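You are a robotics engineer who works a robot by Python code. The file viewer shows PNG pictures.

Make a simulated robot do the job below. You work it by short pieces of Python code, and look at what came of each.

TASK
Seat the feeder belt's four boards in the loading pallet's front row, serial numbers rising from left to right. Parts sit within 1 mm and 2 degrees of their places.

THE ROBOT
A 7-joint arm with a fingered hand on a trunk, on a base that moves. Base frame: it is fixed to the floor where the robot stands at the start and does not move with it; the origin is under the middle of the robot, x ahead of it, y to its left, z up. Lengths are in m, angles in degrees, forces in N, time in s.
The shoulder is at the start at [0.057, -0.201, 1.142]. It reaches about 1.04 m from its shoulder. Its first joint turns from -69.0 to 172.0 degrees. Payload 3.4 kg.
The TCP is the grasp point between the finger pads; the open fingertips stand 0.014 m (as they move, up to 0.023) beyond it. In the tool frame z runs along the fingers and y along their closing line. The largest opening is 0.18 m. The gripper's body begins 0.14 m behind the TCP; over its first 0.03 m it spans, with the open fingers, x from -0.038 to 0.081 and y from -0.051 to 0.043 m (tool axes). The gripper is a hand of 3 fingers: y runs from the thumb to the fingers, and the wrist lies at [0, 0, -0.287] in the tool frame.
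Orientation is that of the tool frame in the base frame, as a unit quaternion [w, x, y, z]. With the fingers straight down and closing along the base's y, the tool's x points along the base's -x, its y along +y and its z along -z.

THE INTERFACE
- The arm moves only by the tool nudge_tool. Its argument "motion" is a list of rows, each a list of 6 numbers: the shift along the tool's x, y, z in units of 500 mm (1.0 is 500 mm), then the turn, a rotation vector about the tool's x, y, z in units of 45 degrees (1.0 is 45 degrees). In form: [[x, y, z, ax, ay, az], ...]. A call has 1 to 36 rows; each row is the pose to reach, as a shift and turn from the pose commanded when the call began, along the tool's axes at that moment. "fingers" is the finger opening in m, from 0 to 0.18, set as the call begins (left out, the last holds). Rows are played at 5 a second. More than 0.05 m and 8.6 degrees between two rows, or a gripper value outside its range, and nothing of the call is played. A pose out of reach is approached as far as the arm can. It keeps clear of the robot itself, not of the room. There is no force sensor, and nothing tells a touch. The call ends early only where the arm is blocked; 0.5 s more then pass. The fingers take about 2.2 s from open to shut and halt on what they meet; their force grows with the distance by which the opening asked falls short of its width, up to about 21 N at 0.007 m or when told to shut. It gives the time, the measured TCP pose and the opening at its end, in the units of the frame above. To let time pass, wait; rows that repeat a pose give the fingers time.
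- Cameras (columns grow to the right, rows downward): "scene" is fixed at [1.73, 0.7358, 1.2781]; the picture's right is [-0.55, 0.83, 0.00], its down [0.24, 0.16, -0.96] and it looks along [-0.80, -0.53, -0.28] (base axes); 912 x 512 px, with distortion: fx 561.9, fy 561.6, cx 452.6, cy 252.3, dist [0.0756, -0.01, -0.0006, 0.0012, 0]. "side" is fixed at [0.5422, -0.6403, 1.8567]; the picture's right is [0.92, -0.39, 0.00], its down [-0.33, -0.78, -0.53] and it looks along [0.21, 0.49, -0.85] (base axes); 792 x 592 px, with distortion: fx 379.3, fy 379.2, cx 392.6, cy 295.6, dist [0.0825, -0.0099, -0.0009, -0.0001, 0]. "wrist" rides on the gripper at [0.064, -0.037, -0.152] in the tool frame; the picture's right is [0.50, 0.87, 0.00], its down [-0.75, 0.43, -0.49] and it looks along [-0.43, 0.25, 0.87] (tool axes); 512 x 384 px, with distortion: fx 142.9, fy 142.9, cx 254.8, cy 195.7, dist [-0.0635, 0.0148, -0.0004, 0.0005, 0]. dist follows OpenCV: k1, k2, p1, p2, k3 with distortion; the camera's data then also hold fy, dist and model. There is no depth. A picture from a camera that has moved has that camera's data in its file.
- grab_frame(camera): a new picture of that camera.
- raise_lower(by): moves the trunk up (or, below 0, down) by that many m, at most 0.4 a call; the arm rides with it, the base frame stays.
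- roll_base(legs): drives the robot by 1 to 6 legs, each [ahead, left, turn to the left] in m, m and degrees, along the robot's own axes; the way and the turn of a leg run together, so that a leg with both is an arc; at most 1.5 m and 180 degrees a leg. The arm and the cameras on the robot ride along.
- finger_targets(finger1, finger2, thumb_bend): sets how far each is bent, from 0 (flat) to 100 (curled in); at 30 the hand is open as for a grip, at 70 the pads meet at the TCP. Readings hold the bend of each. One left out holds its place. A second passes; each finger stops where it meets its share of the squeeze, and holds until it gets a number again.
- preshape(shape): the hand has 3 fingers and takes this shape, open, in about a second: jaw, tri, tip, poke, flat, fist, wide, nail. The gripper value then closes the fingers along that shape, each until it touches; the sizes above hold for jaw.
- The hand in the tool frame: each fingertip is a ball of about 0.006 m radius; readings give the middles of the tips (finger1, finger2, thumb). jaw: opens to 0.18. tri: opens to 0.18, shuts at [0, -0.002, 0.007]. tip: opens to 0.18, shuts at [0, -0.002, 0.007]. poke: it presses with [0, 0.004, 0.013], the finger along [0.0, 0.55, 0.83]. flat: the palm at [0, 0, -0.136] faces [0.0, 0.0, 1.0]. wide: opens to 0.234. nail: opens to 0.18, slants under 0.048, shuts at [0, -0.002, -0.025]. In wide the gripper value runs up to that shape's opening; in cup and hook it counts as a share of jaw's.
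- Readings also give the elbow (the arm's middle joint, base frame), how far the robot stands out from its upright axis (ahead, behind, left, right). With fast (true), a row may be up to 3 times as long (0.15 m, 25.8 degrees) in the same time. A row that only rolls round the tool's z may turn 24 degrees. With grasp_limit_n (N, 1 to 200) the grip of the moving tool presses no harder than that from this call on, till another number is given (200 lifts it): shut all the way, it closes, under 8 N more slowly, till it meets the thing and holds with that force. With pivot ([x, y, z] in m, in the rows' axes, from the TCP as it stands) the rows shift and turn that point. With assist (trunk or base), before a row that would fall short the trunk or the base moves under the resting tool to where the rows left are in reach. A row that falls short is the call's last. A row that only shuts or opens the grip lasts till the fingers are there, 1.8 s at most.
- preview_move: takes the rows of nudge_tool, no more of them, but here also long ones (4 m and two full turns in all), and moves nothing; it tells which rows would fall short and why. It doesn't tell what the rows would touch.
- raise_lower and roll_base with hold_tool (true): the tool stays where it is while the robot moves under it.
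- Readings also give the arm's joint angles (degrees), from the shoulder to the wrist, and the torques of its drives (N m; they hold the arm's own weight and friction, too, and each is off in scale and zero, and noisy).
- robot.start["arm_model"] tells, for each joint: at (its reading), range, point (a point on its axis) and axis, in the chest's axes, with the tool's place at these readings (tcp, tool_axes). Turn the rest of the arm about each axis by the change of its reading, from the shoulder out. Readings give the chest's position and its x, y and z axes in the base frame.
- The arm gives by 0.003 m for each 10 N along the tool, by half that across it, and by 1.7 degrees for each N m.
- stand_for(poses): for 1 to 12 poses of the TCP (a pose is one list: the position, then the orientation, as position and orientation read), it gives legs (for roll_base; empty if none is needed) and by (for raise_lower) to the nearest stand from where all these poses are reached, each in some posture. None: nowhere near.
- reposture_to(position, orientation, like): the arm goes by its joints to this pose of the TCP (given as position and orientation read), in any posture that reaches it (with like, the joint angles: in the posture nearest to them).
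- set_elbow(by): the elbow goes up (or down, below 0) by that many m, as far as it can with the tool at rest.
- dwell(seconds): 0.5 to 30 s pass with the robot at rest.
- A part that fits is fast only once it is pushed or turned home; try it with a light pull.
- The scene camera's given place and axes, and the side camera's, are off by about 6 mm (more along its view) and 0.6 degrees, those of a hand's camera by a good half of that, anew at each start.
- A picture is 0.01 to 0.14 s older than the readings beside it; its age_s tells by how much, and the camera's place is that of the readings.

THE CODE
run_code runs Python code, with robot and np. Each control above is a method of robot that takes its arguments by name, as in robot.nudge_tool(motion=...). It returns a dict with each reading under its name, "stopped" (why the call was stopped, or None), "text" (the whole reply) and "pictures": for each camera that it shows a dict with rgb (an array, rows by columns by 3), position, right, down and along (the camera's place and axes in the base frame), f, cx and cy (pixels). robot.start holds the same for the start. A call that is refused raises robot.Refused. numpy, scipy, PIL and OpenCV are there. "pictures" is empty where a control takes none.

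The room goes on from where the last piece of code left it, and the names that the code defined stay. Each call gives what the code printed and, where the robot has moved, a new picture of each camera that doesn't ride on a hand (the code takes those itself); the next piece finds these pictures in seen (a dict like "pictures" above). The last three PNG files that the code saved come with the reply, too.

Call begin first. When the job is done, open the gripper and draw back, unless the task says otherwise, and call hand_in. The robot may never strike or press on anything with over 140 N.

Request:
begin()

```text
The code runs in /workdir/runs/start0.
t: 0.0
position: [0.3607, 0.2452, 1.259]
orientation: [0.0, 0.0, 1.0, -0.001]
opening: 0.1799
shape: jaw
bend: [30.0, 30.0, 30.0]
fingertips: [[0.0831, 0.0484, 0.0072], [-0.0834, 0.0476, 0.0075], [0.0007, -0.096, 0.0065]]
joint angles: [135.1, -13.9, -61.1, 71.9, 122.7, -115.1, 13.0]
joint torques: [12.95, 11.88, 11.22, -4.66, -0.56, -0.02, -0.17]
elbow: [0.3383, -0.0809, 1.3807]
trunk travel left (down, up): [-0.25, 0.292]
robot x, y, heading: [-0.0019, -0.0003, 0.0]
stands out: [0.453, 0.278, 0.303, 0.273]
chest position: [0.0401, 0.0001, 1.1438]
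chest axes: [[0.9919, 0.0001, -0.1266], [0.0, 1.0, 0.0005], [0.1266, -0.0005, 0.9919]]
at 0 s; pictures: scene, side
```

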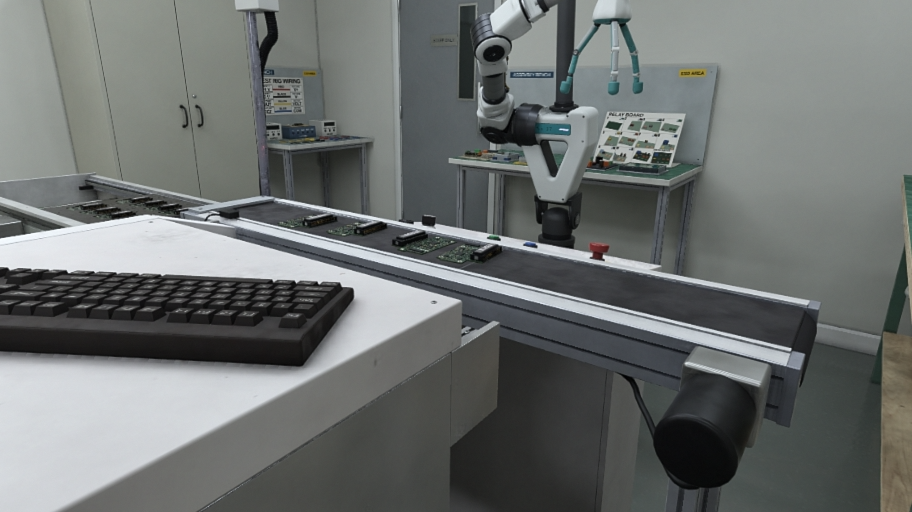

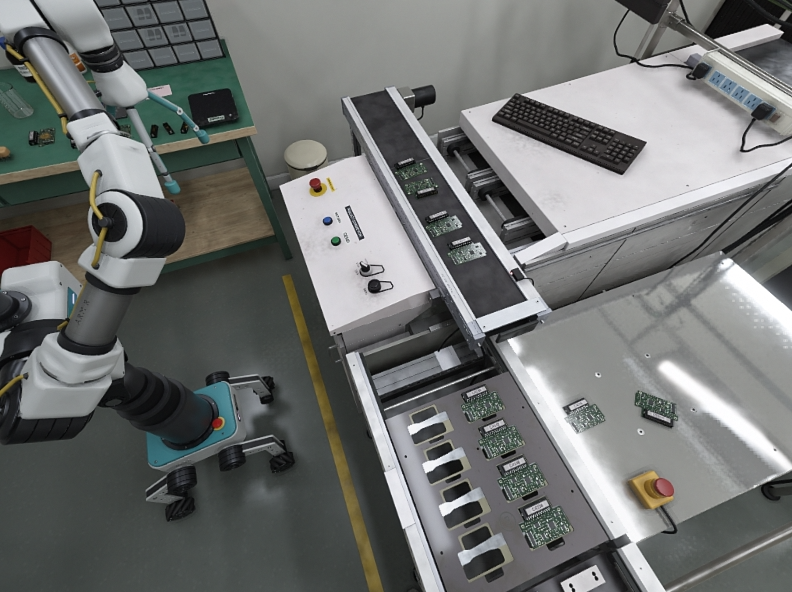

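```python
import cv2, json
from PIL import Image
print({k:v for k,v in robot.start.items() if k not in ('pictures',)})
P=robot.start['pictures']
for k,v in P.items():
    print(k,{a:b for a,b in v.items() if a!='rgb'})
def save(img,name,box=None,s=1):
    im=Image.fromarray(img)
    if box: im=im.crop(box)
    im=im.resize((int(im.width*s),int(im.height*s)),Image.LANCZOS)
    im.save(name)
save(P['side']['rgb'],'a.png',(370,360,630,592),4)
save(P['side']['rgb'],'b.png',(290,120,560,350),4)
w=robot.grab_frame(camera='wrist')
print(w['text'])
save(w['pictures']['wrist']['rgb'],'c.png',None,2)
```

```text
{'stopped': None, 'text': 't: 0.0\nposition: [0.3607, 0.2452, 1.259]\norientation: [0.0, 0.0, 1.0, -0.001]\nopening: 0.1799\nshape: jaw\nbend: [30.0, 30.0, 30.0]\nfingertips: [[0.0831, 0.0484, 0.0072], [-0.0834, 0.0476, 0.0075], [0.0007, -0.096, 0.0065]]\njoint angles: [135.1, -13.9, -61.1, 71.9, 122.7, -115.1, 13.0]\njoint torques: [12.95, 11.88, 11.22, -4.66, -0.56, -0.02, -0.17]\nelbow: [0.3383, -0.0809, 1.3807]\ntrunk travel left (down, up): [-0.25, 0.292]\nrobot x, y, heading: [-0.0019, -0.0003, 0.0]\nstands out: [0.453, 0.278, 0.303, 0.273]\nchest position: [0.0401, 0.0001, 1.1438]\nchest axes: [[0.9919, 0.0001, -0.1266], [0.0, 1.0, 0.0005], [0.1266, -0.0005, 0.9919]]', 't': 0.0, 'position': [0.3607, 0.2452, 1.259], 'orientation': [0.0, 0.0, 1.0, -0.001], 'opening': 0.1799, 'shape': 'jaw', 'bend': [30.0, 30.0, 30.0], 'fingertips': [[0.0831, 0.0484, 0.0072], [-0.0834, 0.0476, 0.0075], [0.0007, -0.096, 0.0065]], 'joint angles': [135.1, -13.9, -61.1, 71.9, 122.7, -115.1, 13.0], 'joint torques': [12.95, 11.88, 11.22, -4.66, -0.56, -0.02, -0.17], 'elbow': [0.3383, -0.0809, 1.3807], 'trunk travel left (down, up)': [-0.25, 0.292], 'robot x, y, heading': [-0.0019, -0.0003,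 0.0], 'stands out': [0.453, 0.278, 0.303, 0.273], 'chest position': [0.0401, 0.0001, 1.1438], 'chest axes': [[0.9919, 0.0001, -0.1266], [0.0, 1.0, 0.0005], [0.1266, -0.0005, 0.9919]], 'arm_model': {'at': [135.14, -13.93, -61.09, 71.93, 122.67, -115.11, 12.98], 'range': [[-66.0, 170.0], [-23.0, 147.0], [-147.0, 147.0], [2.0, 144.0], [-164.0, 164.0], [-115.0, 115.0], [-172.0, 172.0]], 'point': [[0.0164, -0.1255, 0.0003], [0.0164, -0.2004, 0.0004], [0.0952, -0.1726, 0.08], [0.2632, -0.0804, 0.2719], [0.2599, 0.0188, 0.3359], [0.2622, 0.2469, 0.4395], [0.2692, 0.2469, 0.385]], 'axis': [[-0.0001, -1.0, 0.0005], [0.711, -0.0004, -0.7032], [0.6825, 0.2411, 0.69], [-0.5405, -0.4689, 0.6985], [-0.256, 0.8826, 0.3944], [0.9664, 0.2242, 0.1255], [0.1289, -0.0003, -0.9917]], 'slides': [False, False, False, False, False, False, False], 'tcp': [0.2992, 0.2468, 0.1547], 'tool_axes': [[-0.9917, 0.0004, -0.1289], [0.0005, 1.0, -0.0003], [0.1289, -0.0003, -0.9917]]}}
scene {'position': array([1.73  , 0.7358, 1.2781]), 'right': array([-0.5503,  0.8349,  0.    ]), 'down': array([ 0.2362,  0.1557, -0.9591]), 'along': array([-0.8008, -0.5279, -0.2829]), 'f': 561.9, 'cx': 452.6, 'cy': 252.3, 'fy': 561.6, 'dist': array([ 0.0756, -0.01  , -0.0006,  0.0012,  0.    ]), 'model': 'radial', 'age_s': 0.117}
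wrist {'position': array([0.2973, 0.2078, 1.4095]), 'right': array([-0.5005,  0.8657,  0.0025]), 'down': array([0.7549, 0.4351, 0.4907]), 'along': array([ 0.4237,  0.2475, -0.8714]), 'f': 142.9, 'cx': 254.8, 'cy': 195.7, 'fy': 142.9, 'dist': array([-0.0635,  0.0148, -0.0004,  0.0005,  0.    ]), 'model': 'radial', 'age_s': 0.125}
side {'position': array([ 0.5422, -0.6403,  1.8567]), 'right': array([ 0.9196, -0.3928,  0.    ]), 'down': array([-0.3331, -0.7797, -0.5302]), 'along': array([ 0.2083,  0.4876, -0.8479]), 'f': 379.3, 'cx': 392.6, 'cy': 295.6, 'fy': 379.2, 'dist': array([ 0.0825, -0.0099, -0.0009, -0.0001,  0.    ]), 'model': 'radial', 'age_s': 0.122}
taken
at 0 s; pictures: a.png, b.png, c.png
```

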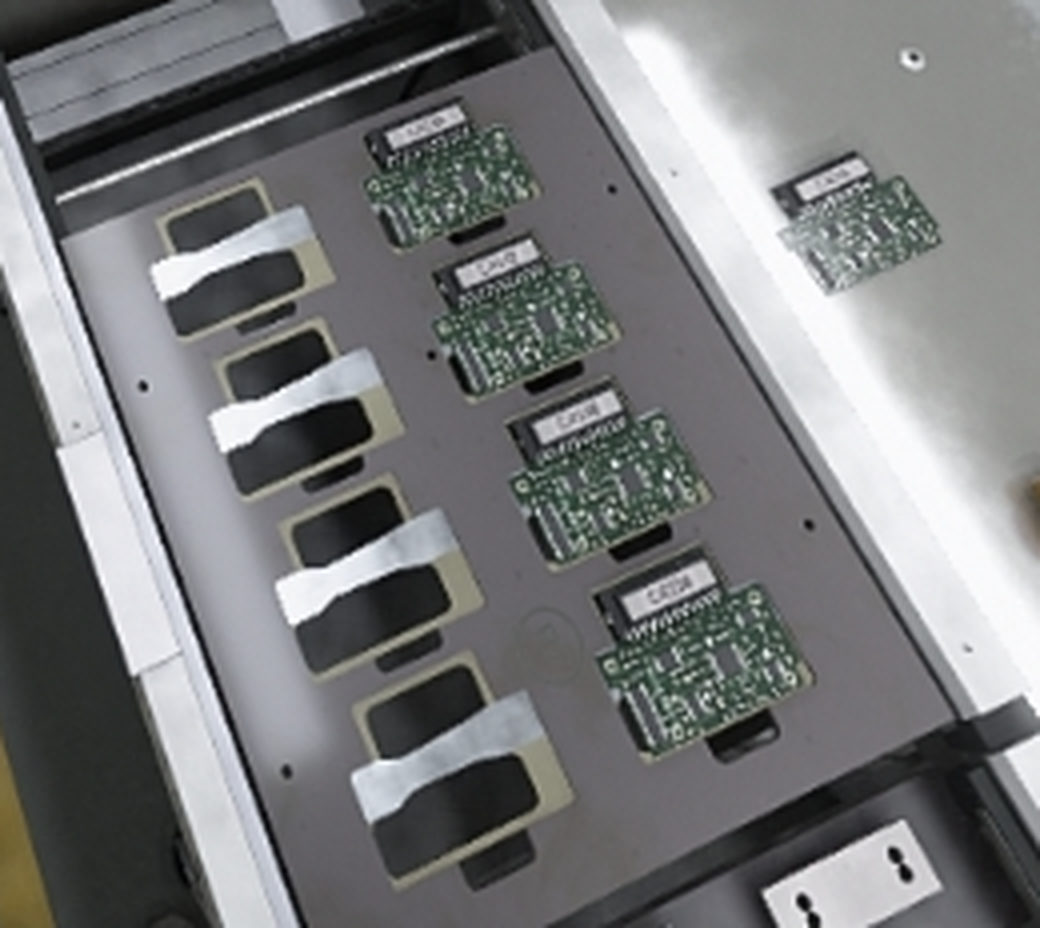

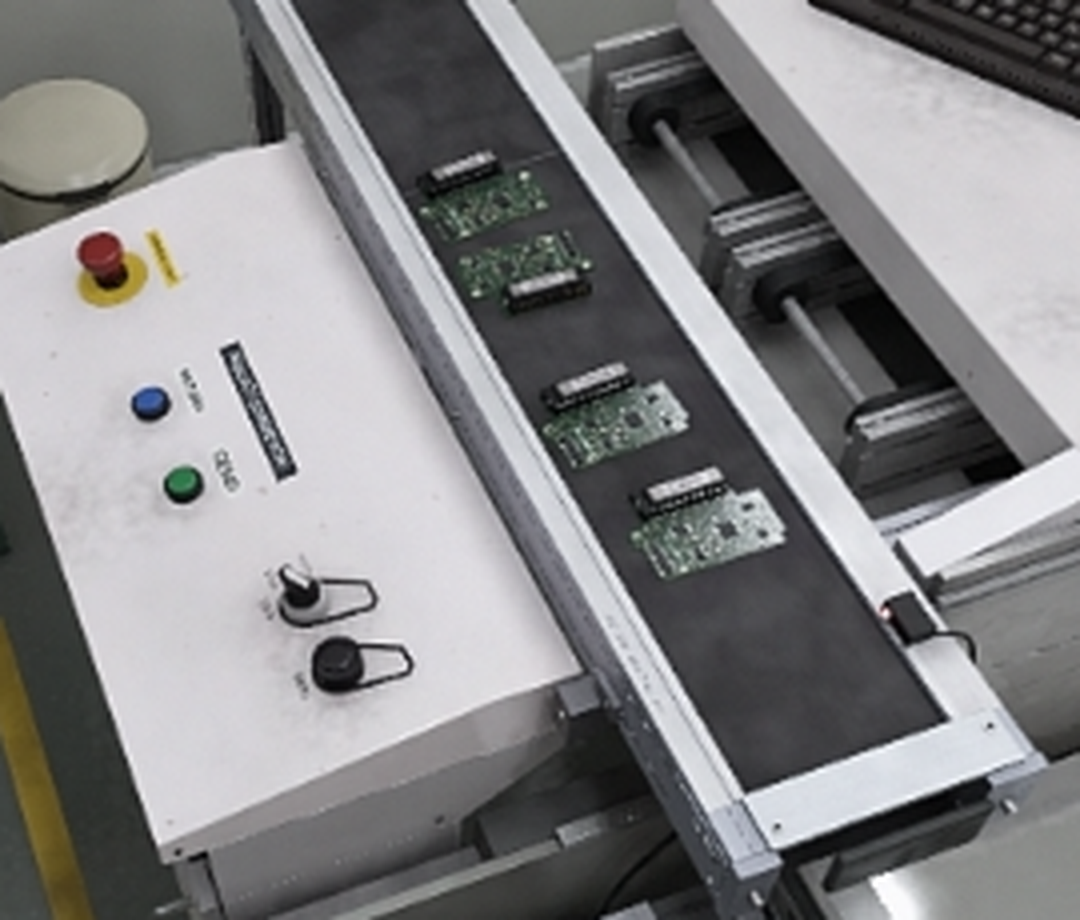

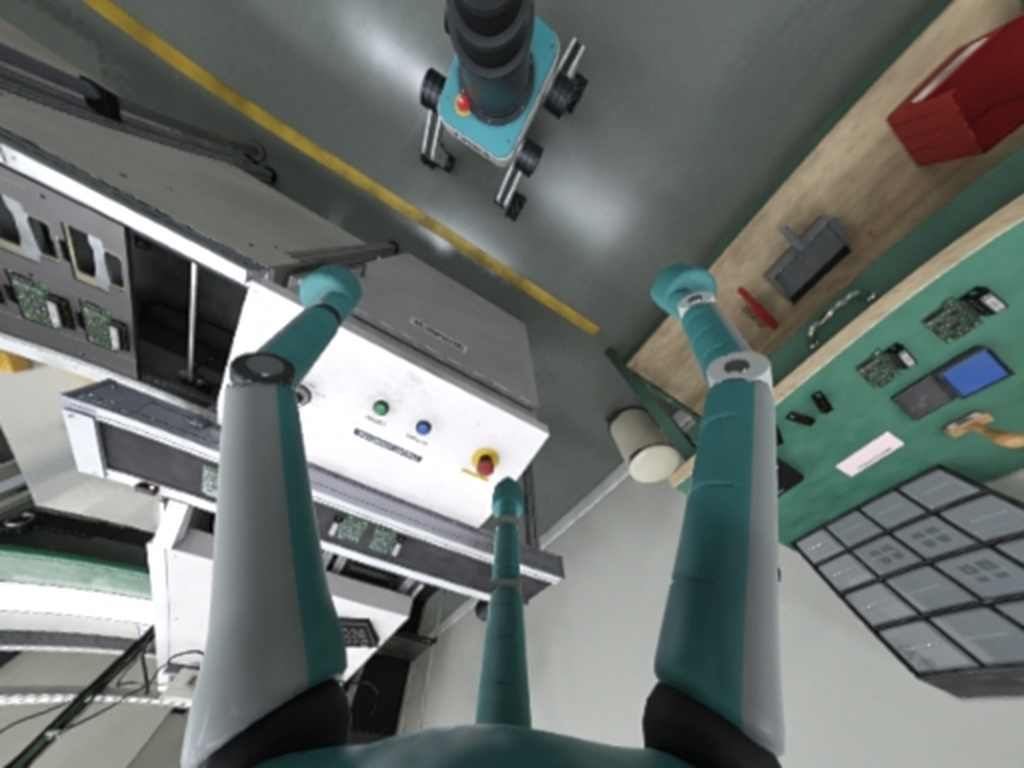

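```python
from scipy.spatial.transform import Rotation as Rot
np.set_printoptions(precision=4,suppress=True,linewidth=150)
def Kof(c): return np.array([[c['f'],0,c['cx']],[0,c['fy'],c['cy']],[0,0,1.]])
def Rof(c):
    R=np.array([c['right'],c['down'],c['along']],float)
    u,_,vt=np.linalg.svd(R); return u@vt
def ray(c,uv):
    p=cv2.undistortPointsIter(np.array(uv,float).reshape(-1,1,2),Kof(c),np.array(c['dist'],float),None,None,(3,100,1e-10)).reshape(-1,2)
    d=np.c_[p,np.ones(len(p))]@Rof(c)
    return d/np.linalg.norm(d,axis=1,keepdims=True)
def onz(c,uv,z):
    d=ray(c,uv); o=np.array(c['position'])
    return o+d*((z-o[2])/d[:,2:3])
def proj(c,X):
    X=np.array(X,float).reshape(-1,3)
    q=(X-c['position'])@Rof(c).T
    x=q[:,0]/q[:,2]; y=q[:,1]/q[:,2]
    k1,k2,p1,p2,k3=c['dist']; r2=x*x+y*y; g=1+k1*r2+k2*r2*r2+k3*r2**3
    xd=x*g+2*p1*x*y+p2*(r2+2*x*x); yd=y*g+p1*(r2+2*y*y)+2*p2*x*y
    return np.c_[c['f']*xd+c['cx'],c['fy']*yd+c['cy']]
def tri(obs):
    A=np.zeros((3,3));b=np.zeros(3)
    for c,uv in obs:
        d=ray(c,uv)[0];M=np.eye(3)-np.outer(d,d);A+=M;b+=M@c['position']
    X=np.linalg.solve(A,b)
    return X,[np.round(proj(c,X)[0]-uv,1) for c,uv in obs]
S=P['side'];C=P['scene'];W0=w['pictures']['wrist']
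print('estop',tri([(S,(315.5,182.5)),(C,(599,245))]))
print('blue',tri([(S,(327.5,220)),(C,(530,243))]))
print('green',tri([(S,(336,240.5)),(C,(494,236))]))
for a,b in [((405.5,162),(487,248)),((426,191.5),(410,236)),((437.5,215.5),(371,224)),((461.5,241.5),(320,217))]:
    print(tri([(S,a),(C,b)]))
save(C['rgb'],'a.png',(0,160,520,290),2)
save(C['rgb'],'b.png',(260,195,520,275),4)
```

```text
estop (array([0.6948, 0.3863, 0.9756]), [array([-1.8, -2.1]), array([-3.5,  2.7])])
blue (array([0.6813, 0.2326, 0.9536]), [array([-2.1, -2. ]), array([-3.6,  2.3])])
green (array([0.6777, 0.1415, 0.9549]), [array([-2.6, -2.2]), array([-4. ,  2.3])])
(array([0.9844, 0.3021, 1.0274]), [array([-1.8, -1.6]), array([-4.2,  2.3])])
(array([0.9867, 0.1505, 1.0274]), [array([-1.7, -1. ]), array([-3.3,  1.2])])
(array([0.9707, 0.0447, 1.0315]), [array([-2.5, -1.1]), array([-4.3,  1.1])])
(array([ 0.9856, -0.0727,  1.0338]), [array([-2.9, -0.9]), array([-4.5,  0.5])])
at 0 s; pictures: a.png, b.png
```

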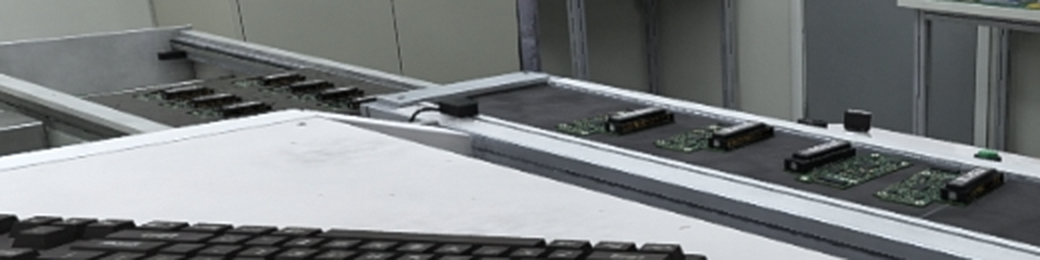

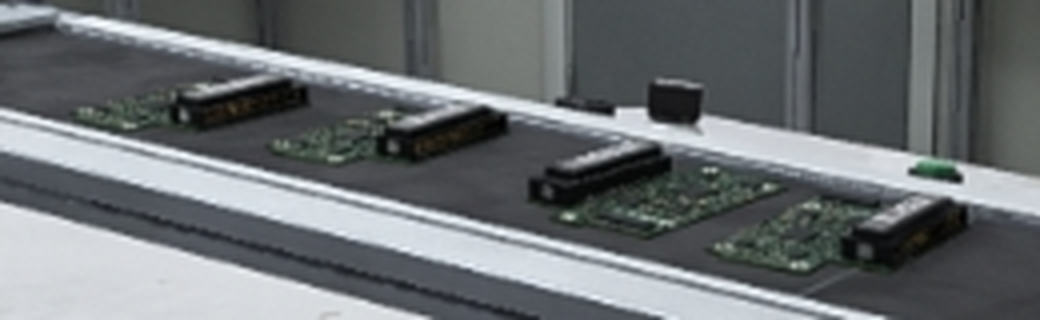

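```python
for z in (0.9,0.95,1.0):
    print(z); print(onz(S,[(428,424),(445,462),(463,503),(484,552),(482,403),(501,439),(521,478),(545,522),(386,419),(508,372),(279,185),(331,333),(435,289),(361,156),(347,356),(420,580)],z))
print('pallet back row conn', )
for a,b in [((476,391.5),(172,208)),((494,425),(155,204)),((513,464),(139,199))]:
    print(tri([(S,a),(C,b)]))
print(tri([(S,(476,391.5)),(W0,(57.5,169))]),tri([(S,(494,425)),(W0,(27,157))]))
print(tri([(S,(315.5,182.5)),(W0,(242.5,233))]))
print(onz(S,[(288,277),(374,590),(262,392),(283,462),(180,508),(217,380)],0))
for poses in ([[0.98,0.3,1.03,0,0,1,0],[0.98,-0.08,1.03,0,0,1,0]],[[0.78,-0.35,0.96,0,0,1,0],[0.78,-0.65,0.96,0,0,1,0]]):
    print(robot.stand_for(poses=poses)['text'])
```

```text
0.9
[[ 0.7115 -0.4635  0.9   ]
 [ 0.7105 -0.554   0.9   ]
 [ 0.7088 -0.6405  0.9   ]
 [ 0.7062 -0.7308  0.9   ]
 [ 0.8584 -0.4702  0.9   ]
 [ 0.856  -0.5607  0.9   ]
 [ 0.8524 -0.6475  0.9   ]
 [ 0.8514 -0.735   0.9   ]
 [ 0.6219 -0.4126  0.9   ]
 [ 0.9623 -0.426   0.9   ]
 [ 0.5869  0.4982  0.9   ]
 [ 0.5705 -0.1359  0.9   ]
 [ 0.9035 -0.1187  0.9   ]
 [ 0.9127  0.5332  0.9   ]
 [ 0.5885 -0.2186  0.9   ]
 [ 0.5669 -0.7202  0.9   ]]
0.95
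[[ 0.7027 -0.4727  0.95  ]
 [ 0.7017 -0.5585  0.95  ]
 [ 0.7001 -0.6405  0.95  ]
 [ 0.6976 -0.7261  0.95  ]
 [ 0.8419 -0.479   0.95  ]
 [ 0.8396 -0.5648  0.95  ]
 [ 0.8362 -0.6471  0.95  ]
 [ 0.8352 -0.7301  0.95  ]
 [ 0.6177 -0.4245  0.95  ]
 [ 0.9404 -0.4372  0.95  ]
 [ 0.5845  0.4387  0.95  ]
 [ 0.569  -0.1623  0.95  ]
 [ 0.8847 -0.1459  0.95  ]
 [ 0.8934  0.4718  0.95  ]
 [ 0.5861 -0.2407  0.95  ]
 [ 0.5656 -0.716   0.95  ]]
1.0
[[ 0.6938 -0.482   1.    ]
 [ 0.6929 -0.563   1.    ]
 [ 0.6914 -0.6404  1.    ]
 [ 0.6891 -0.7213  1.    ]
 [ 0.8254 -0.4879  1.    ]
 [ 0.8232 -0.569   1.    ]
 [ 0.82   -0.6467  1.    ]
 [ 0.8191 -0.7251  1.    ]
 [ 0.6135 -0.4364  1.    ]
 [ 0.9184 -0.4484  1.    ]
 [ 0.5822  0.3792  1.    ]
 [ 0.5675 -0.1887  1.    ]
 [ 0.8658 -0.1732  1.    ]
 [ 0.874   0.4105  1.    ]
 [ 0.5837 -0.2627  1.    ]
 [ 0.5643 -0.7118  1.    ]]
pallet back row conn
(array([ 0.9133, -0.5   ,  0.9811]), [array([40.5,  4.1]), array([42.4,  3.1])])
(array([ 0.912 , -0.5782,  0.9776]), [array([41.8,  4.1]), array([40.5,  4.7])])
(array([ 0.9067, -0.6602,  0.9766]), [array([44.3,  4.7]), array([39.1,  6. ])])
(array([ 0.8735, -0.4301,  0.8576]), [array([ 0., -0.]), array([-0., -0.])]) (array([ 0.871 , -0.5224,  0.8583]), [array([-0.1,  0.2]), array([0. , 0.1])])
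(array([0.6968, 0.3808, 0.967 ]), [array([-0.2,  0.9]), array([0.1, 0.7])])
[[ 0.4801  0.7897  0.    ]
 [ 0.4177 -0.753   0.    ]
 [ 0.1872  0.1649  0.    ]
 [ 0.205  -0.1859  0.    ]
 [-0.2193 -0.1819  0.    ]
 [-0.0008  0.3145  0.    ]]
legs: [[0.225, 0.15, 0.0], [0.0, 0.0, 60.0]]
by: 0.0
legs: [[0.225, -0.15, 0.0]]
by: 0.0
at 0 s; pictures: scene, side
```

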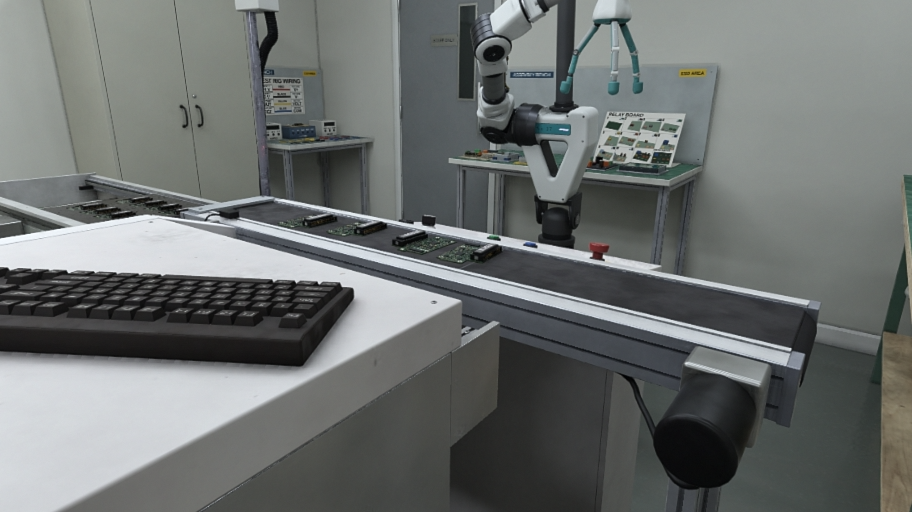

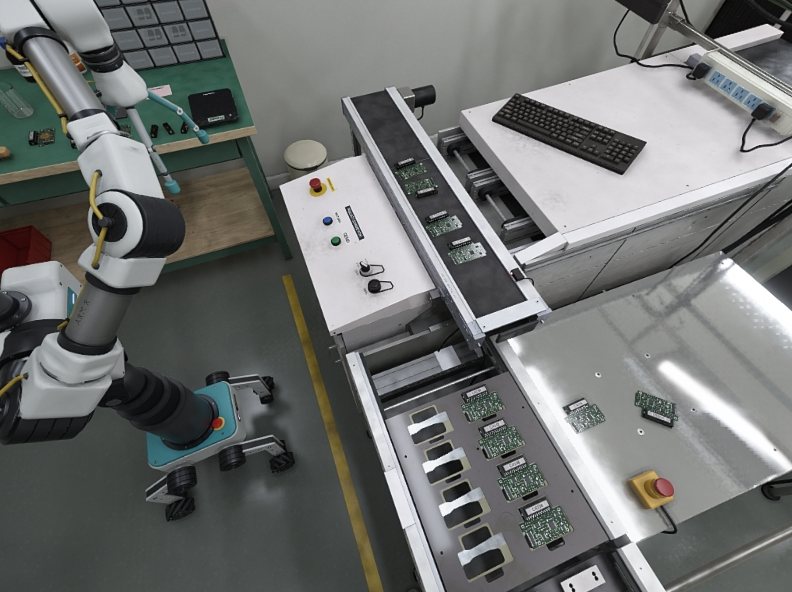

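```python
print(onz(W0,[(133,82),(137,88),(128,76),(197,124),(205,127),(298,165),(44,0),(257,103),(220,80)],0))
for uv in [(258,10),(260,100),(265,190)]:
    d=ray(C,uv)[0]
    for t in (1.8,2.0,2.2,2.4,2.6,2.8,3.0):
        X=C['position']+t*d
        print(uv,t,X,proj(W0,X),proj(S,X))
save(W0['rgb'],'a.png',(0,0,256,192),4)
save(C['rgb'],'b.png',(0,0,400,260),2.5)
```

```text
[[ 0.5583 -0.7865  0.    ]
 [ 0.5845 -0.7507  0.    ]
 [ 0.537  -0.828   0.    ]
 [ 0.602  -0.2128  0.    ]
 [ 0.5902 -0.1399  0.    ]
 [ 0.4527  0.8096  0.    ]
 [ 0.4131 -1.2855  0.    ]
 [ 0.196   0.1744  0.    ]
 [ 0.2035 -0.1641  0.    ]]
(258, 10) 1.8 [ 0.6005 -0.6523  1.4715] [[23524.6927  3175.8731]] [[460.917  522.8807]]
(258, 10) 2.0 [ 0.475  -0.8065  1.493 ] [[2420.4127  790.6765]] [[399.6309 996.6255]]
(258, 10) 2.2 [ 0.3495 -0.9608  1.5145] [[993.3086 492.0428]] [[ 1340.8939 -8877.2714]]
(258, 10) 2.4 [ 0.224 -1.115  1.536] [[691.6302 419.2562]] [[-6306764.9917 38384063.3658]]
(258, 10) 2.6 [ 0.0985 -1.2692  1.5575] [[581.0952 394.4524]] [[-2165.9565 12940.8598]]
(258, 10) 2.8 [-0.027  -1.4235  1.579 ] [[525.8318 384.2034]] [[ 492.3446 -149.0629]]
(258, 10) 3.0 [-0.1525 -1.5777  1.6005] [[492.5988 379.4369]] [[ 653.2726 -766.1967]]
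(260, 100) 1.8 [ 0.6099 -0.6726  1.2346] [[-1145035.3777  -289957.6934]] [[448.3815 542.8178]]
(260, 100) 2.0 [ 0.4855 -0.8291  1.2298] [[7.9144e+08 3.1684e+08]] [[413.8466 777.6981]]
(260, 100) 2.2 [ 0.361  -0.9856  1.225 ] [[319787.7146 168623.6565]] [[ 350.7913 1187.4222]]
(260, 100) 2.4 [ 0.2366 -1.142   1.2201] [[27090.1896 17302.3441]] [[338.3009 823.2947]]
(260, 100) 2.6 [ 0.1121 -1.2985  1.2153] [[7105.2608 5226.3516]] [[ 10687.733  -74646.6779]]
(260, 100) 2.8 [-0.0123 -1.455   1.2105] [[3136.3607 2558.8187]] [[ 2.5348e+07 -1.5514e+08]]
(260, 100) 3.0 [-0.1368 -1.6115  1.2057] [[1856.931  1632.0091]] [[-3009628.9016 16461379.8164]]
(265, 190) 1.8 [ 0.6347 -0.6604  0.9765] [[-571.3846 -105.9156]] [[440.5609 528.429 ]]
(265, 190) 2.0 [ 0.513  -0.8155  0.943 ] [[-3315.4923 -1640.8421]] [[417.32   667.0429]]
(265, 190) 2.2 [ 0.3913 -0.9707  0.9095] [[-26071.9694 -16738.8454]] [[386.3276 854.4924]]
(265, 190) 2.4 [ 0.2696 -1.1258  0.876 ] [[-348436.3475 -263305.6372]] [[ 343.3271 1105.1383]]
(265, 190) 2.6 [ 0.1479 -1.2809  0.8425] [[-17740274.3286 -15161286.7852]] [[ 291.1333 1359.4916]]
(265, 190) 2.8 [ 0.0262 -1.4361  0.809 ] [[-2.8039e+15 -2.6422e+15]] [[ 303.4182 1029.9907]]
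(265, 190) 3.0 [-0.0955 -1.5912  0.7754] [[56726577.6176 57891935.9759]] [[  999.9579 -4074.3899]]
at 0 s; pictures: a.png, b.png
```

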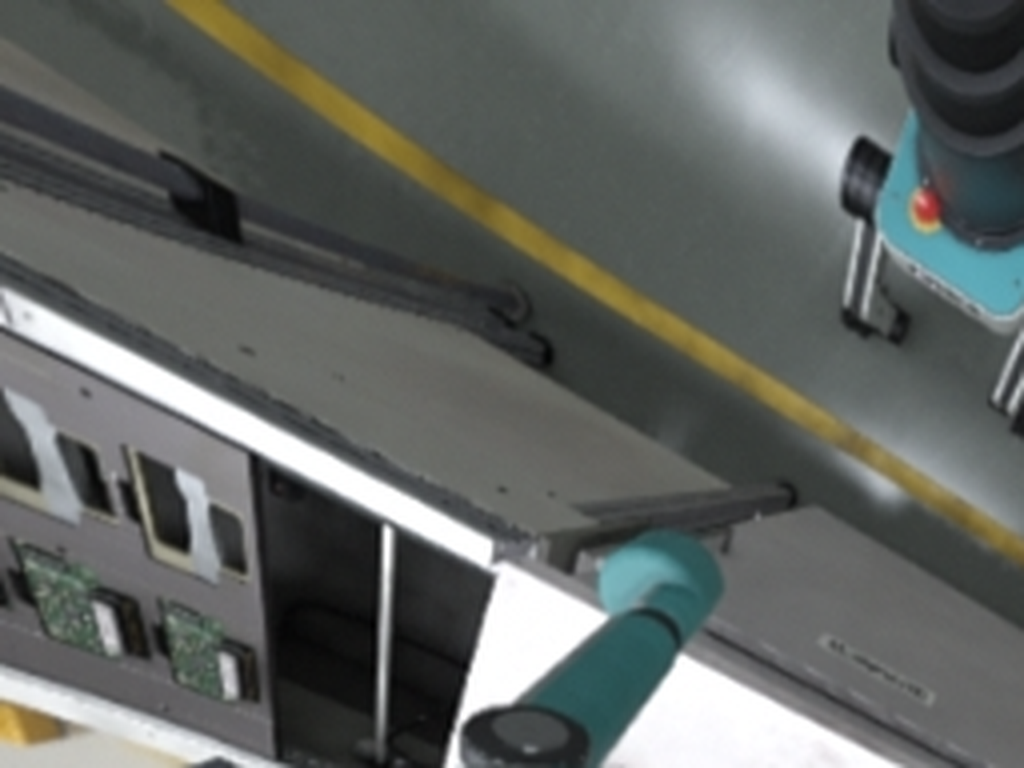

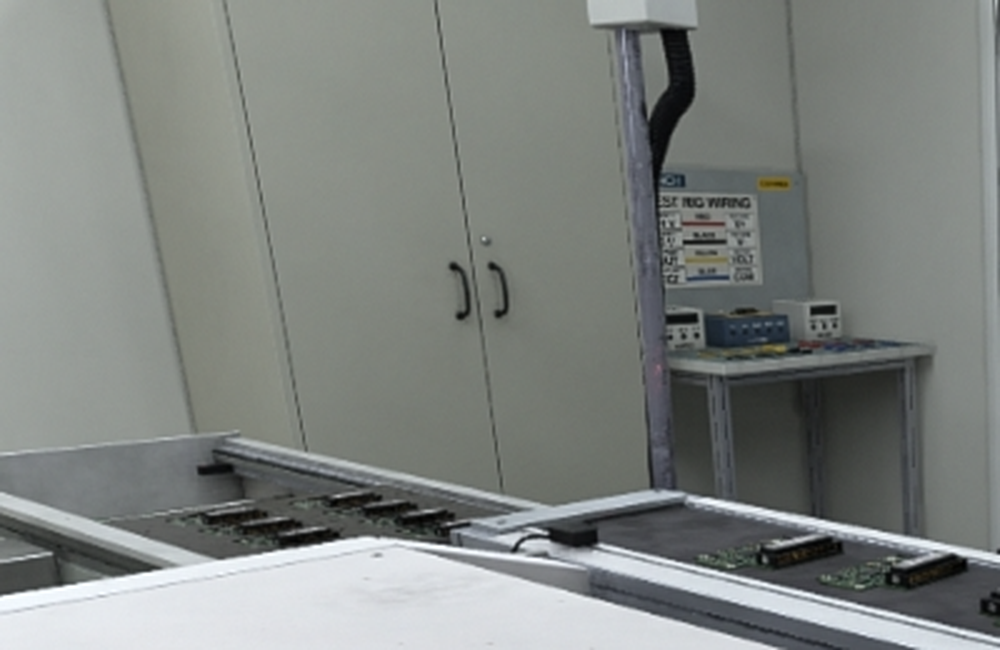

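```python
import pickle,time
last=dict(robot.start)
def q2R(q): return Rot.from_quat([q[1],q[2],q[3],q[0]]).as_matrix()
def R2q(R):
    q=Rot.from_matrix(R).as_quat(); return [q[3],q[0],q[1],q[2]]
RD=np.array([[-1,0,0],[0,1,0],[0,0,-1.]])
def Rz(a): return Rot.from_euler('z',a,degrees=True).as_matrix()
def Rx(a): return Rot.from_euler('x',a,degrees=True).as_matrix()
def Ry(a): return Rot.from_euler('y',a,degrees=True).as_matrix()
def upd(r):
    global last
    last=r; return r
def pose(r=None):
    r=r or last
    return np.array(r['position']),q2R(r['orientation'])
def brief(r=None):
    r=r or last
    p,R=pose(r)
    print('t',r['t'],'p',p,'rot',np.round(Rot.from_matrix(R@RD.T).as_euler('xyz',degrees=True),2),'open',r['opening'],'stop',r['stopped'],'elbow',r['elbow'],'J',r['joint angles'])
def rows_to(p1,R1,step=0.03,astep=6,p0=None,R0=None,hold=0):
    if p0 is None: p0,R0=pose()
    d=R0.T@(np.array(p1)-p0); rv=Rot.from_matrix(R0.T@R1).as_rotvec(degrees=True)
    n=int(max(1,np.ceil(np.linalg.norm(d)/step),np.ceil(np.linalg.norm(rv)/astep)))
    rows=[list(np.r_[d*k/n/0.5,rv*k/n/45]) for k in range(1,n+1)]
    return rows+[rows[-1]]*hold
def goto(p1,R1,step=0.03,astep=6,hold=0,**kw):
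    rows=rows_to(p1,R1,step,astep,hold=hold)
    assert len(rows)<=36,len(rows)
    r=upd(robot.nudge_tool(motion=[[float(x) for x in a] for a in rows],**kw))
    if r['stopped']: print('STOPPED',r['stopped'])
    return r
def prev(p1,R1,step=0.04,astep=8):
    rows=rows_to(p1,R1,step,astep)
    print(robot.preview_move(motion=[[float(x) for x in a] for a in rows])['text'])
shots={}
def shot(name,cam='wrist'):
    g=robot.grab_frame(camera=cam); c=dict(g['pictures'][cam]); c['tp'],c['tR']=pose(); c['base']=last.get('robot x, y, heading'); c['tips']=last.get('fingertips')
    shots[name]=c; return c
r=upd(robot.roll_base(legs=[[0.2,0,0]]))
print(r['text'])
c=shot('w1'); save(c['rgb'],'a.png',None,2)
```

```text
t: 2.1
position: [0.5596, 0.2456, 1.2585]
orientation: [-0.001, 0.0, 1.0, 0.0]
opening: 0.1799
shape: jaw
bend: [30.0, 30.0, 30.0]
fingertips: [[0.0831, 0.0484, 0.0072], [-0.0834, 0.0476, 0.0075], [0.0007, -0.096, 0.0065]]
joint angles: [135.1, -13.9, -61.0, 71.9, 122.7, -115.1, 13.0]
joint torques: [12.79, 12.27, 10.62, -4.51, -0.67, 0.02, -0.19]
elbow: [0.534, -0.0817, 1.3791]
trunk travel left (down, up): [-0.25, 0.292]
robot x, y, heading: [0.2023, -0.0026, 0.1]
stands out: [0.453, 0.288, 0.302, 0.273]
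chest position: [0.2394, -0.0003, 1.1436]
chest axes: [[0.992, 0.0, -0.1262], [0.0, 1.0, 0.0005], [0.1262, -0.0005, 0.992]]
at 2 s; pictures: scene, side, a.png
```

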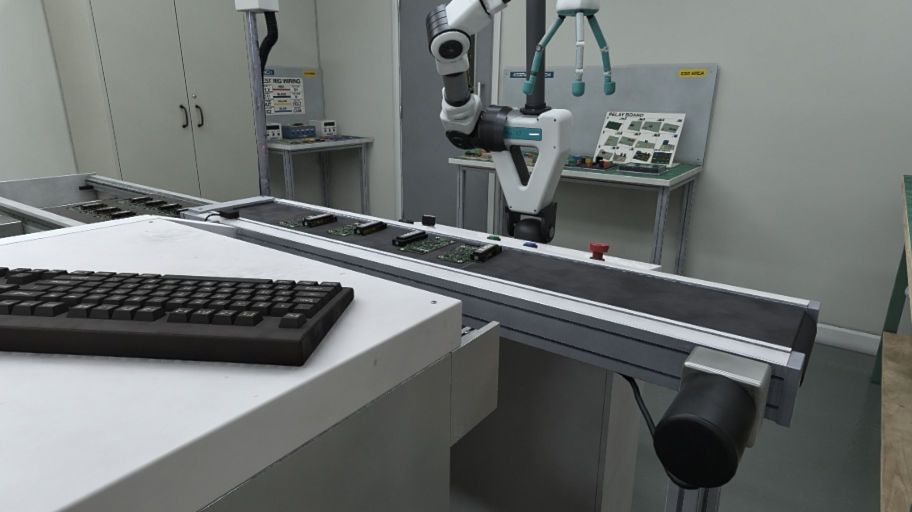

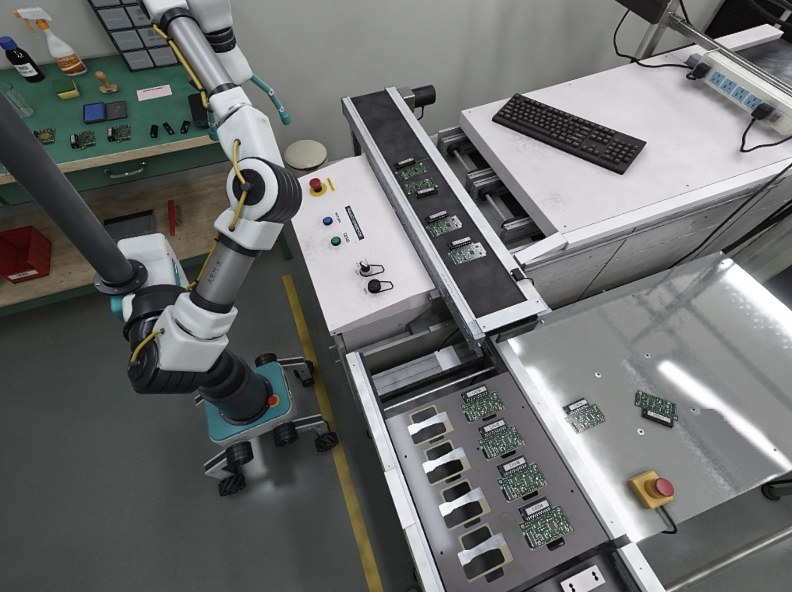

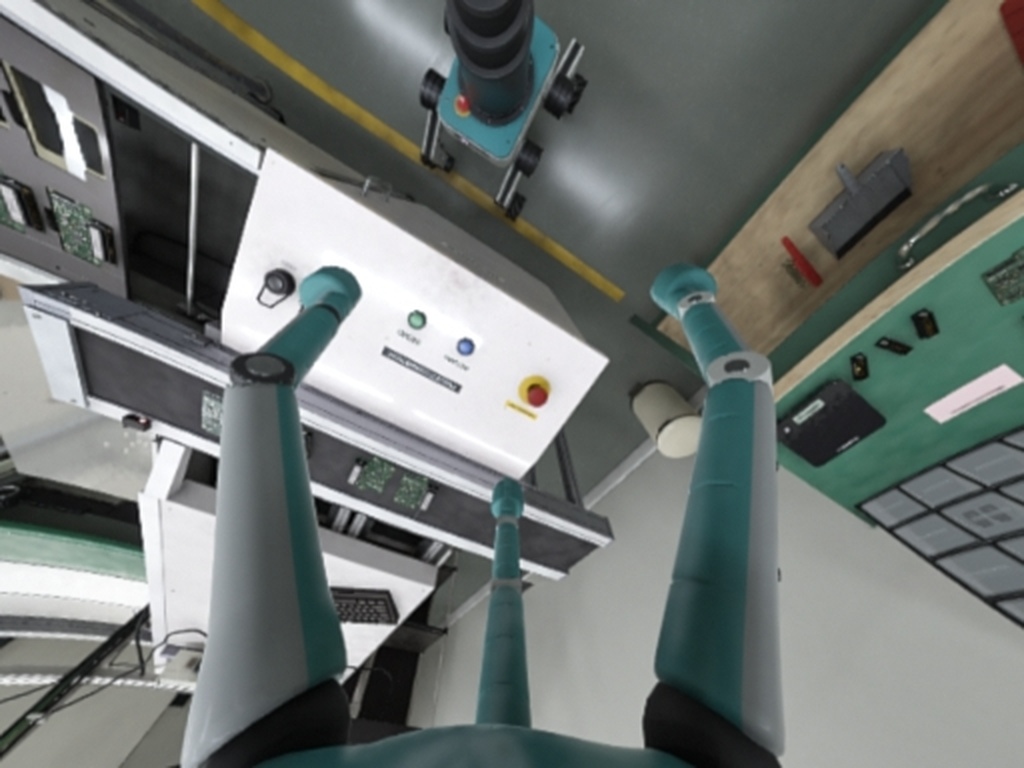

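```python
prev([0.75,-0.45,1.15],RD)
prev([0.96,-0.07,1.10],RD)
prev([0.72,-0.74,0.95],RD)
```

```text
every row is in reach
fingertips at the last pose, as now bent (base frame): [[0.666, -0.402, 1.143], [0.832, -0.402, 1.143], [0.749, -0.546, 1.143]]
every row is in reach
fingertips at the last pose, as now bent (base frame): [[0.877, -0.022, 1.094], [1.043, -0.022, 1.094], [0.96, -0.166, 1.094]]
every row is in reach
fingertips at the last pose, as now bent (base frame): [[0.637, -0.692, 0.943], [0.803, -0.692, 0.943], [0.719, -0.836, 0.943]]
at 2 s; pictures: scene, side
```

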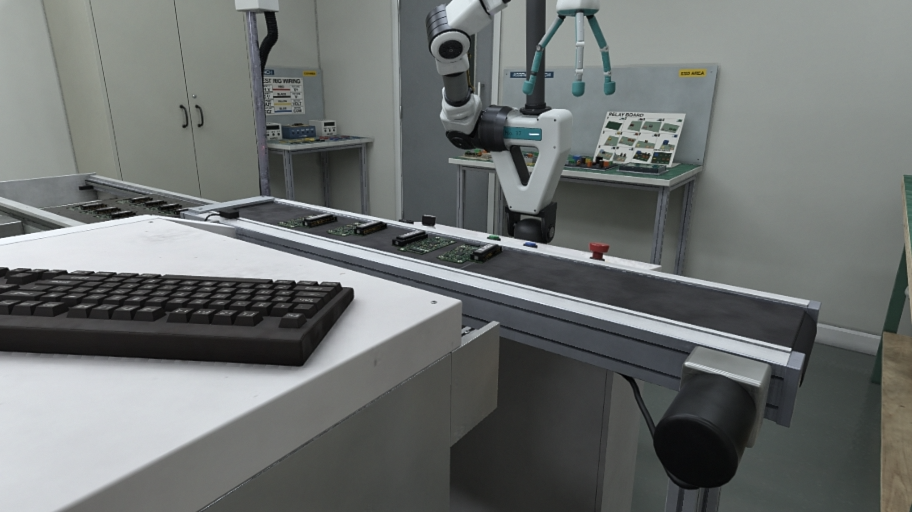

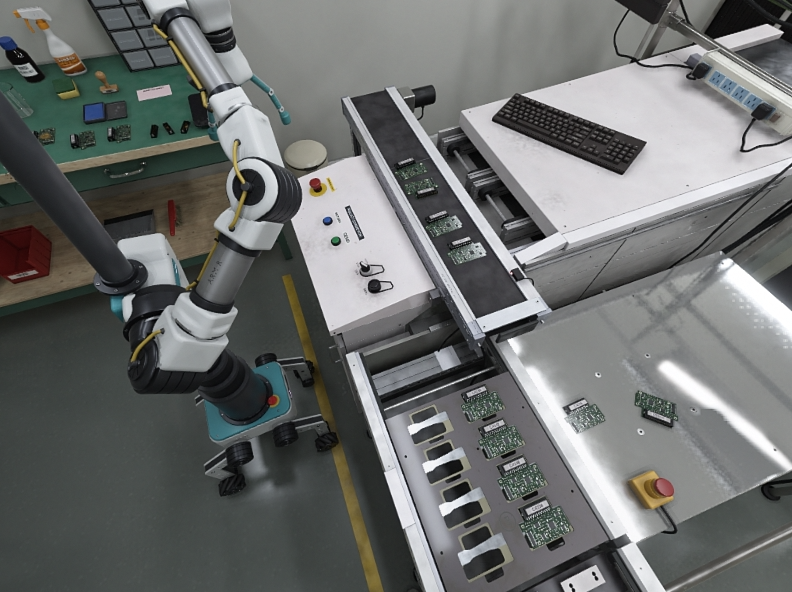

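```python
goto([0.75,-0.45,1.15],RD);brief()
c=shot('p1'); save(c['rgb'],'a.png',None,2)
goto([0.76,-0.52,1.02],RD);brief()
c=shot('p2'); save(c['rgb'],'b.png',None,2)
print(c['position'],last['position'])
```

```text
t 8.4 p [ 0.751  -0.4506  1.1494] rot [0.   0.11 0.  ] open 0.1799 stop None elbow [0.421, -0.5167, 1.2945] J [142.9, 59.4, -108.0, 87.8, 112.0, -112.7, -60.9]
t 10.0 p [ 0.76   -0.5203  1.0186] rot [0.   0.11 0.  ] open 0.1799 stop None elbow [0.3948, -0.5488, 1.2348] J [132.1, 68.6, -111.6, 91.3, 102.4, -101.4, -68.5]
[ 0.6957 -0.5563  1.1738] [0.76, -0.5203, 1.0186]
at 10 s; pictures: scene, side, a.png, b.png
```

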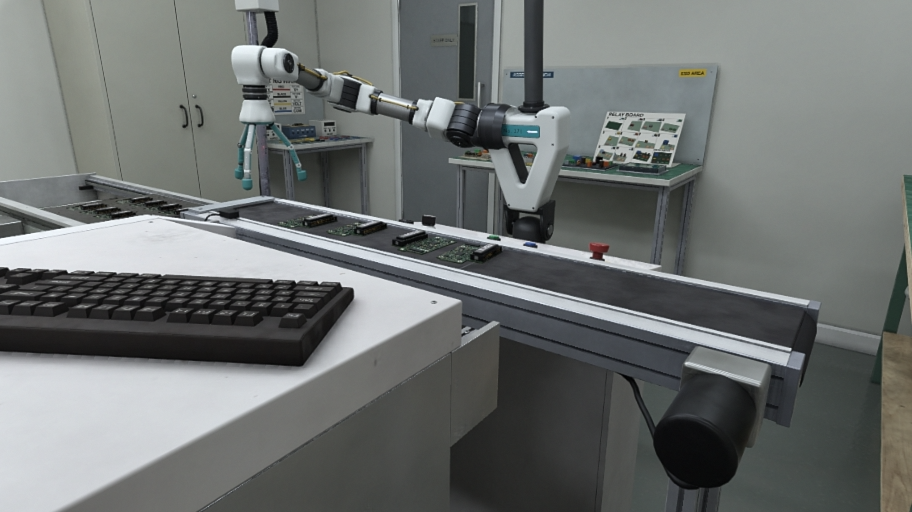

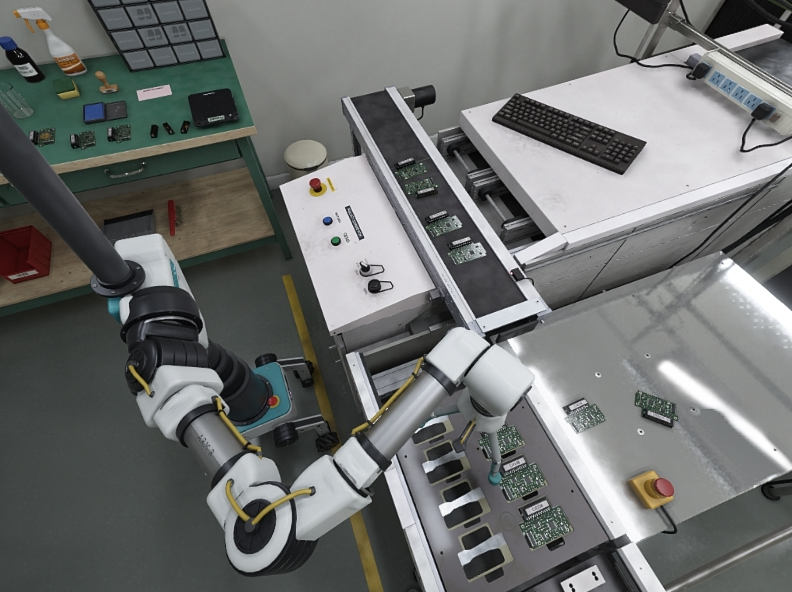

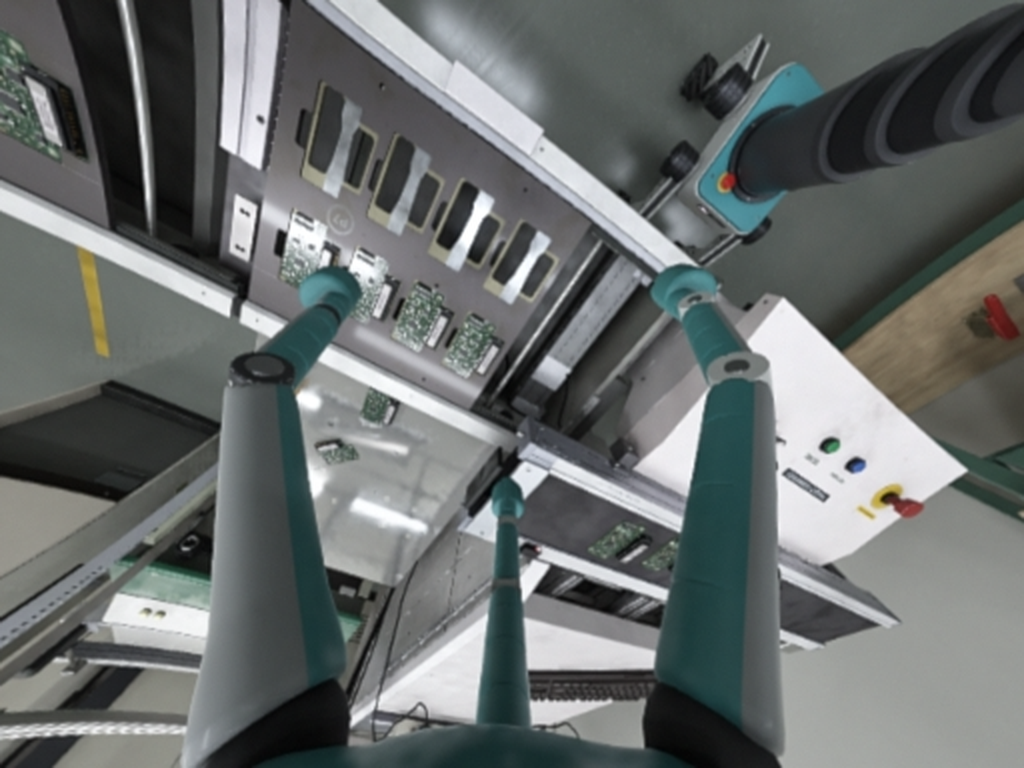

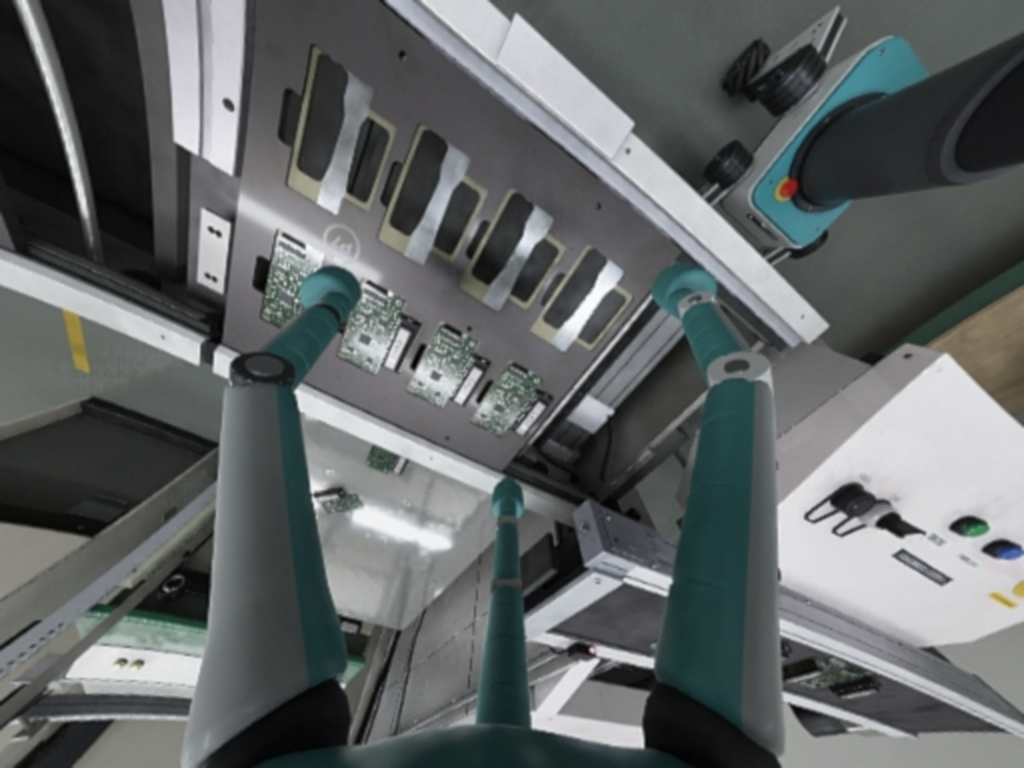

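```python
def h2(u,v,s=2): return ((u+0.5)/s-0.5,(v+0.5)/s-0.5)
for n,c in shots.items():
    print(n,c['tR'].T@(c['position']-c['tp']),(Rof(c)@c['tR']).ravel())
print(tri([(shots['p1'],h2(382,87)),(shots['p2'],h2(402,55))]))
print(tri([(shots['p1'],h2(526,189)),(shots['p2'],h2(598,206))]))
print(tri([(shots['p1'],h2(382,87)),(shots['p2'],h2(402,55)),(S,(441.3,552.5))]))
print(tri([(shots['p1'],h2(526,189)),(shots['p2'],h2(598,206)),(S,(405.3,456))]))
print(tri([(shots['p1'],h2(424,379)),(shots['p2'],h2(447,437)),(S,(522.6,407))]))
def ortho(c,x0,x1,y0,y1,z,res=0.0005,interp=cv2.INTER_CUBIC):
    # picture up = +x, picture left = +y
    xs=np.arange(x1,x0,-res); ys=np.arange(y1,y0,-res)
    X,Y=np.meshgrid(xs,ys,indexing='ij')
    uv=proj(c,np.c_[X.ravel(),Y.ravel(),np.full(X.size,z)]).astype(np.float32)
    return cv2.remap(c['rgb'],uv[:,0].reshape(X.shape),uv[:,1].reshape(X.shape),interp)
save(ortho(shots['p2'],0.6,1.0,-0.85,-0.33,0.86),'a.png')
save(ortho(S,0.6,1.0,-0.85,-0.33,0.86),'b.png')
```

```text
w1 [ 0.064  -0.0383 -0.151 ] [ 0.5013  0.8653 -0.0009 -0.7532  0.4358 -0.4926 -0.4259  0.2476  0.8702]
p1 [ 0.0633 -0.0374 -0.1522] [ 0.4986  0.8668 -0.0007 -0.7545  0.4336 -0.4927 -0.4268  0.2462  0.8702]
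p2 [ 0.0646 -0.036  -0.1551] [ 0.4992  0.8665 -0.0014 -0.7543  0.4338 -0.4928 -0.4264  0.2471  0.8701]
(array([ 0.6278, -0.6923,  0.8612]), [array([-0.2, -0.2]), array([0.3, 0.4])])
(array([ 0.6322, -0.4956,  0.8576]), [array([-0. ,  0.2]), array([ 0.1, -0.2])])
(array([ 0.627 , -0.6993,  0.8481]), [array([-0.7, -0. ]), array([-0.9,  1.3]), array([-1.7, -0.5])])
(array([ 0.6336, -0.4979,  0.8623]), [array([-1., -0.]), array([-0.7, -0.4]), array([-1.1, -1.4])])
(array([ 0.9698, -0.5068,  0.8404]), [array([-0.2,  0.4]), array([-0.6, -0.6]), array([-0.8, -0.7])])
at 10 s; pictures: a.png, b.png
```

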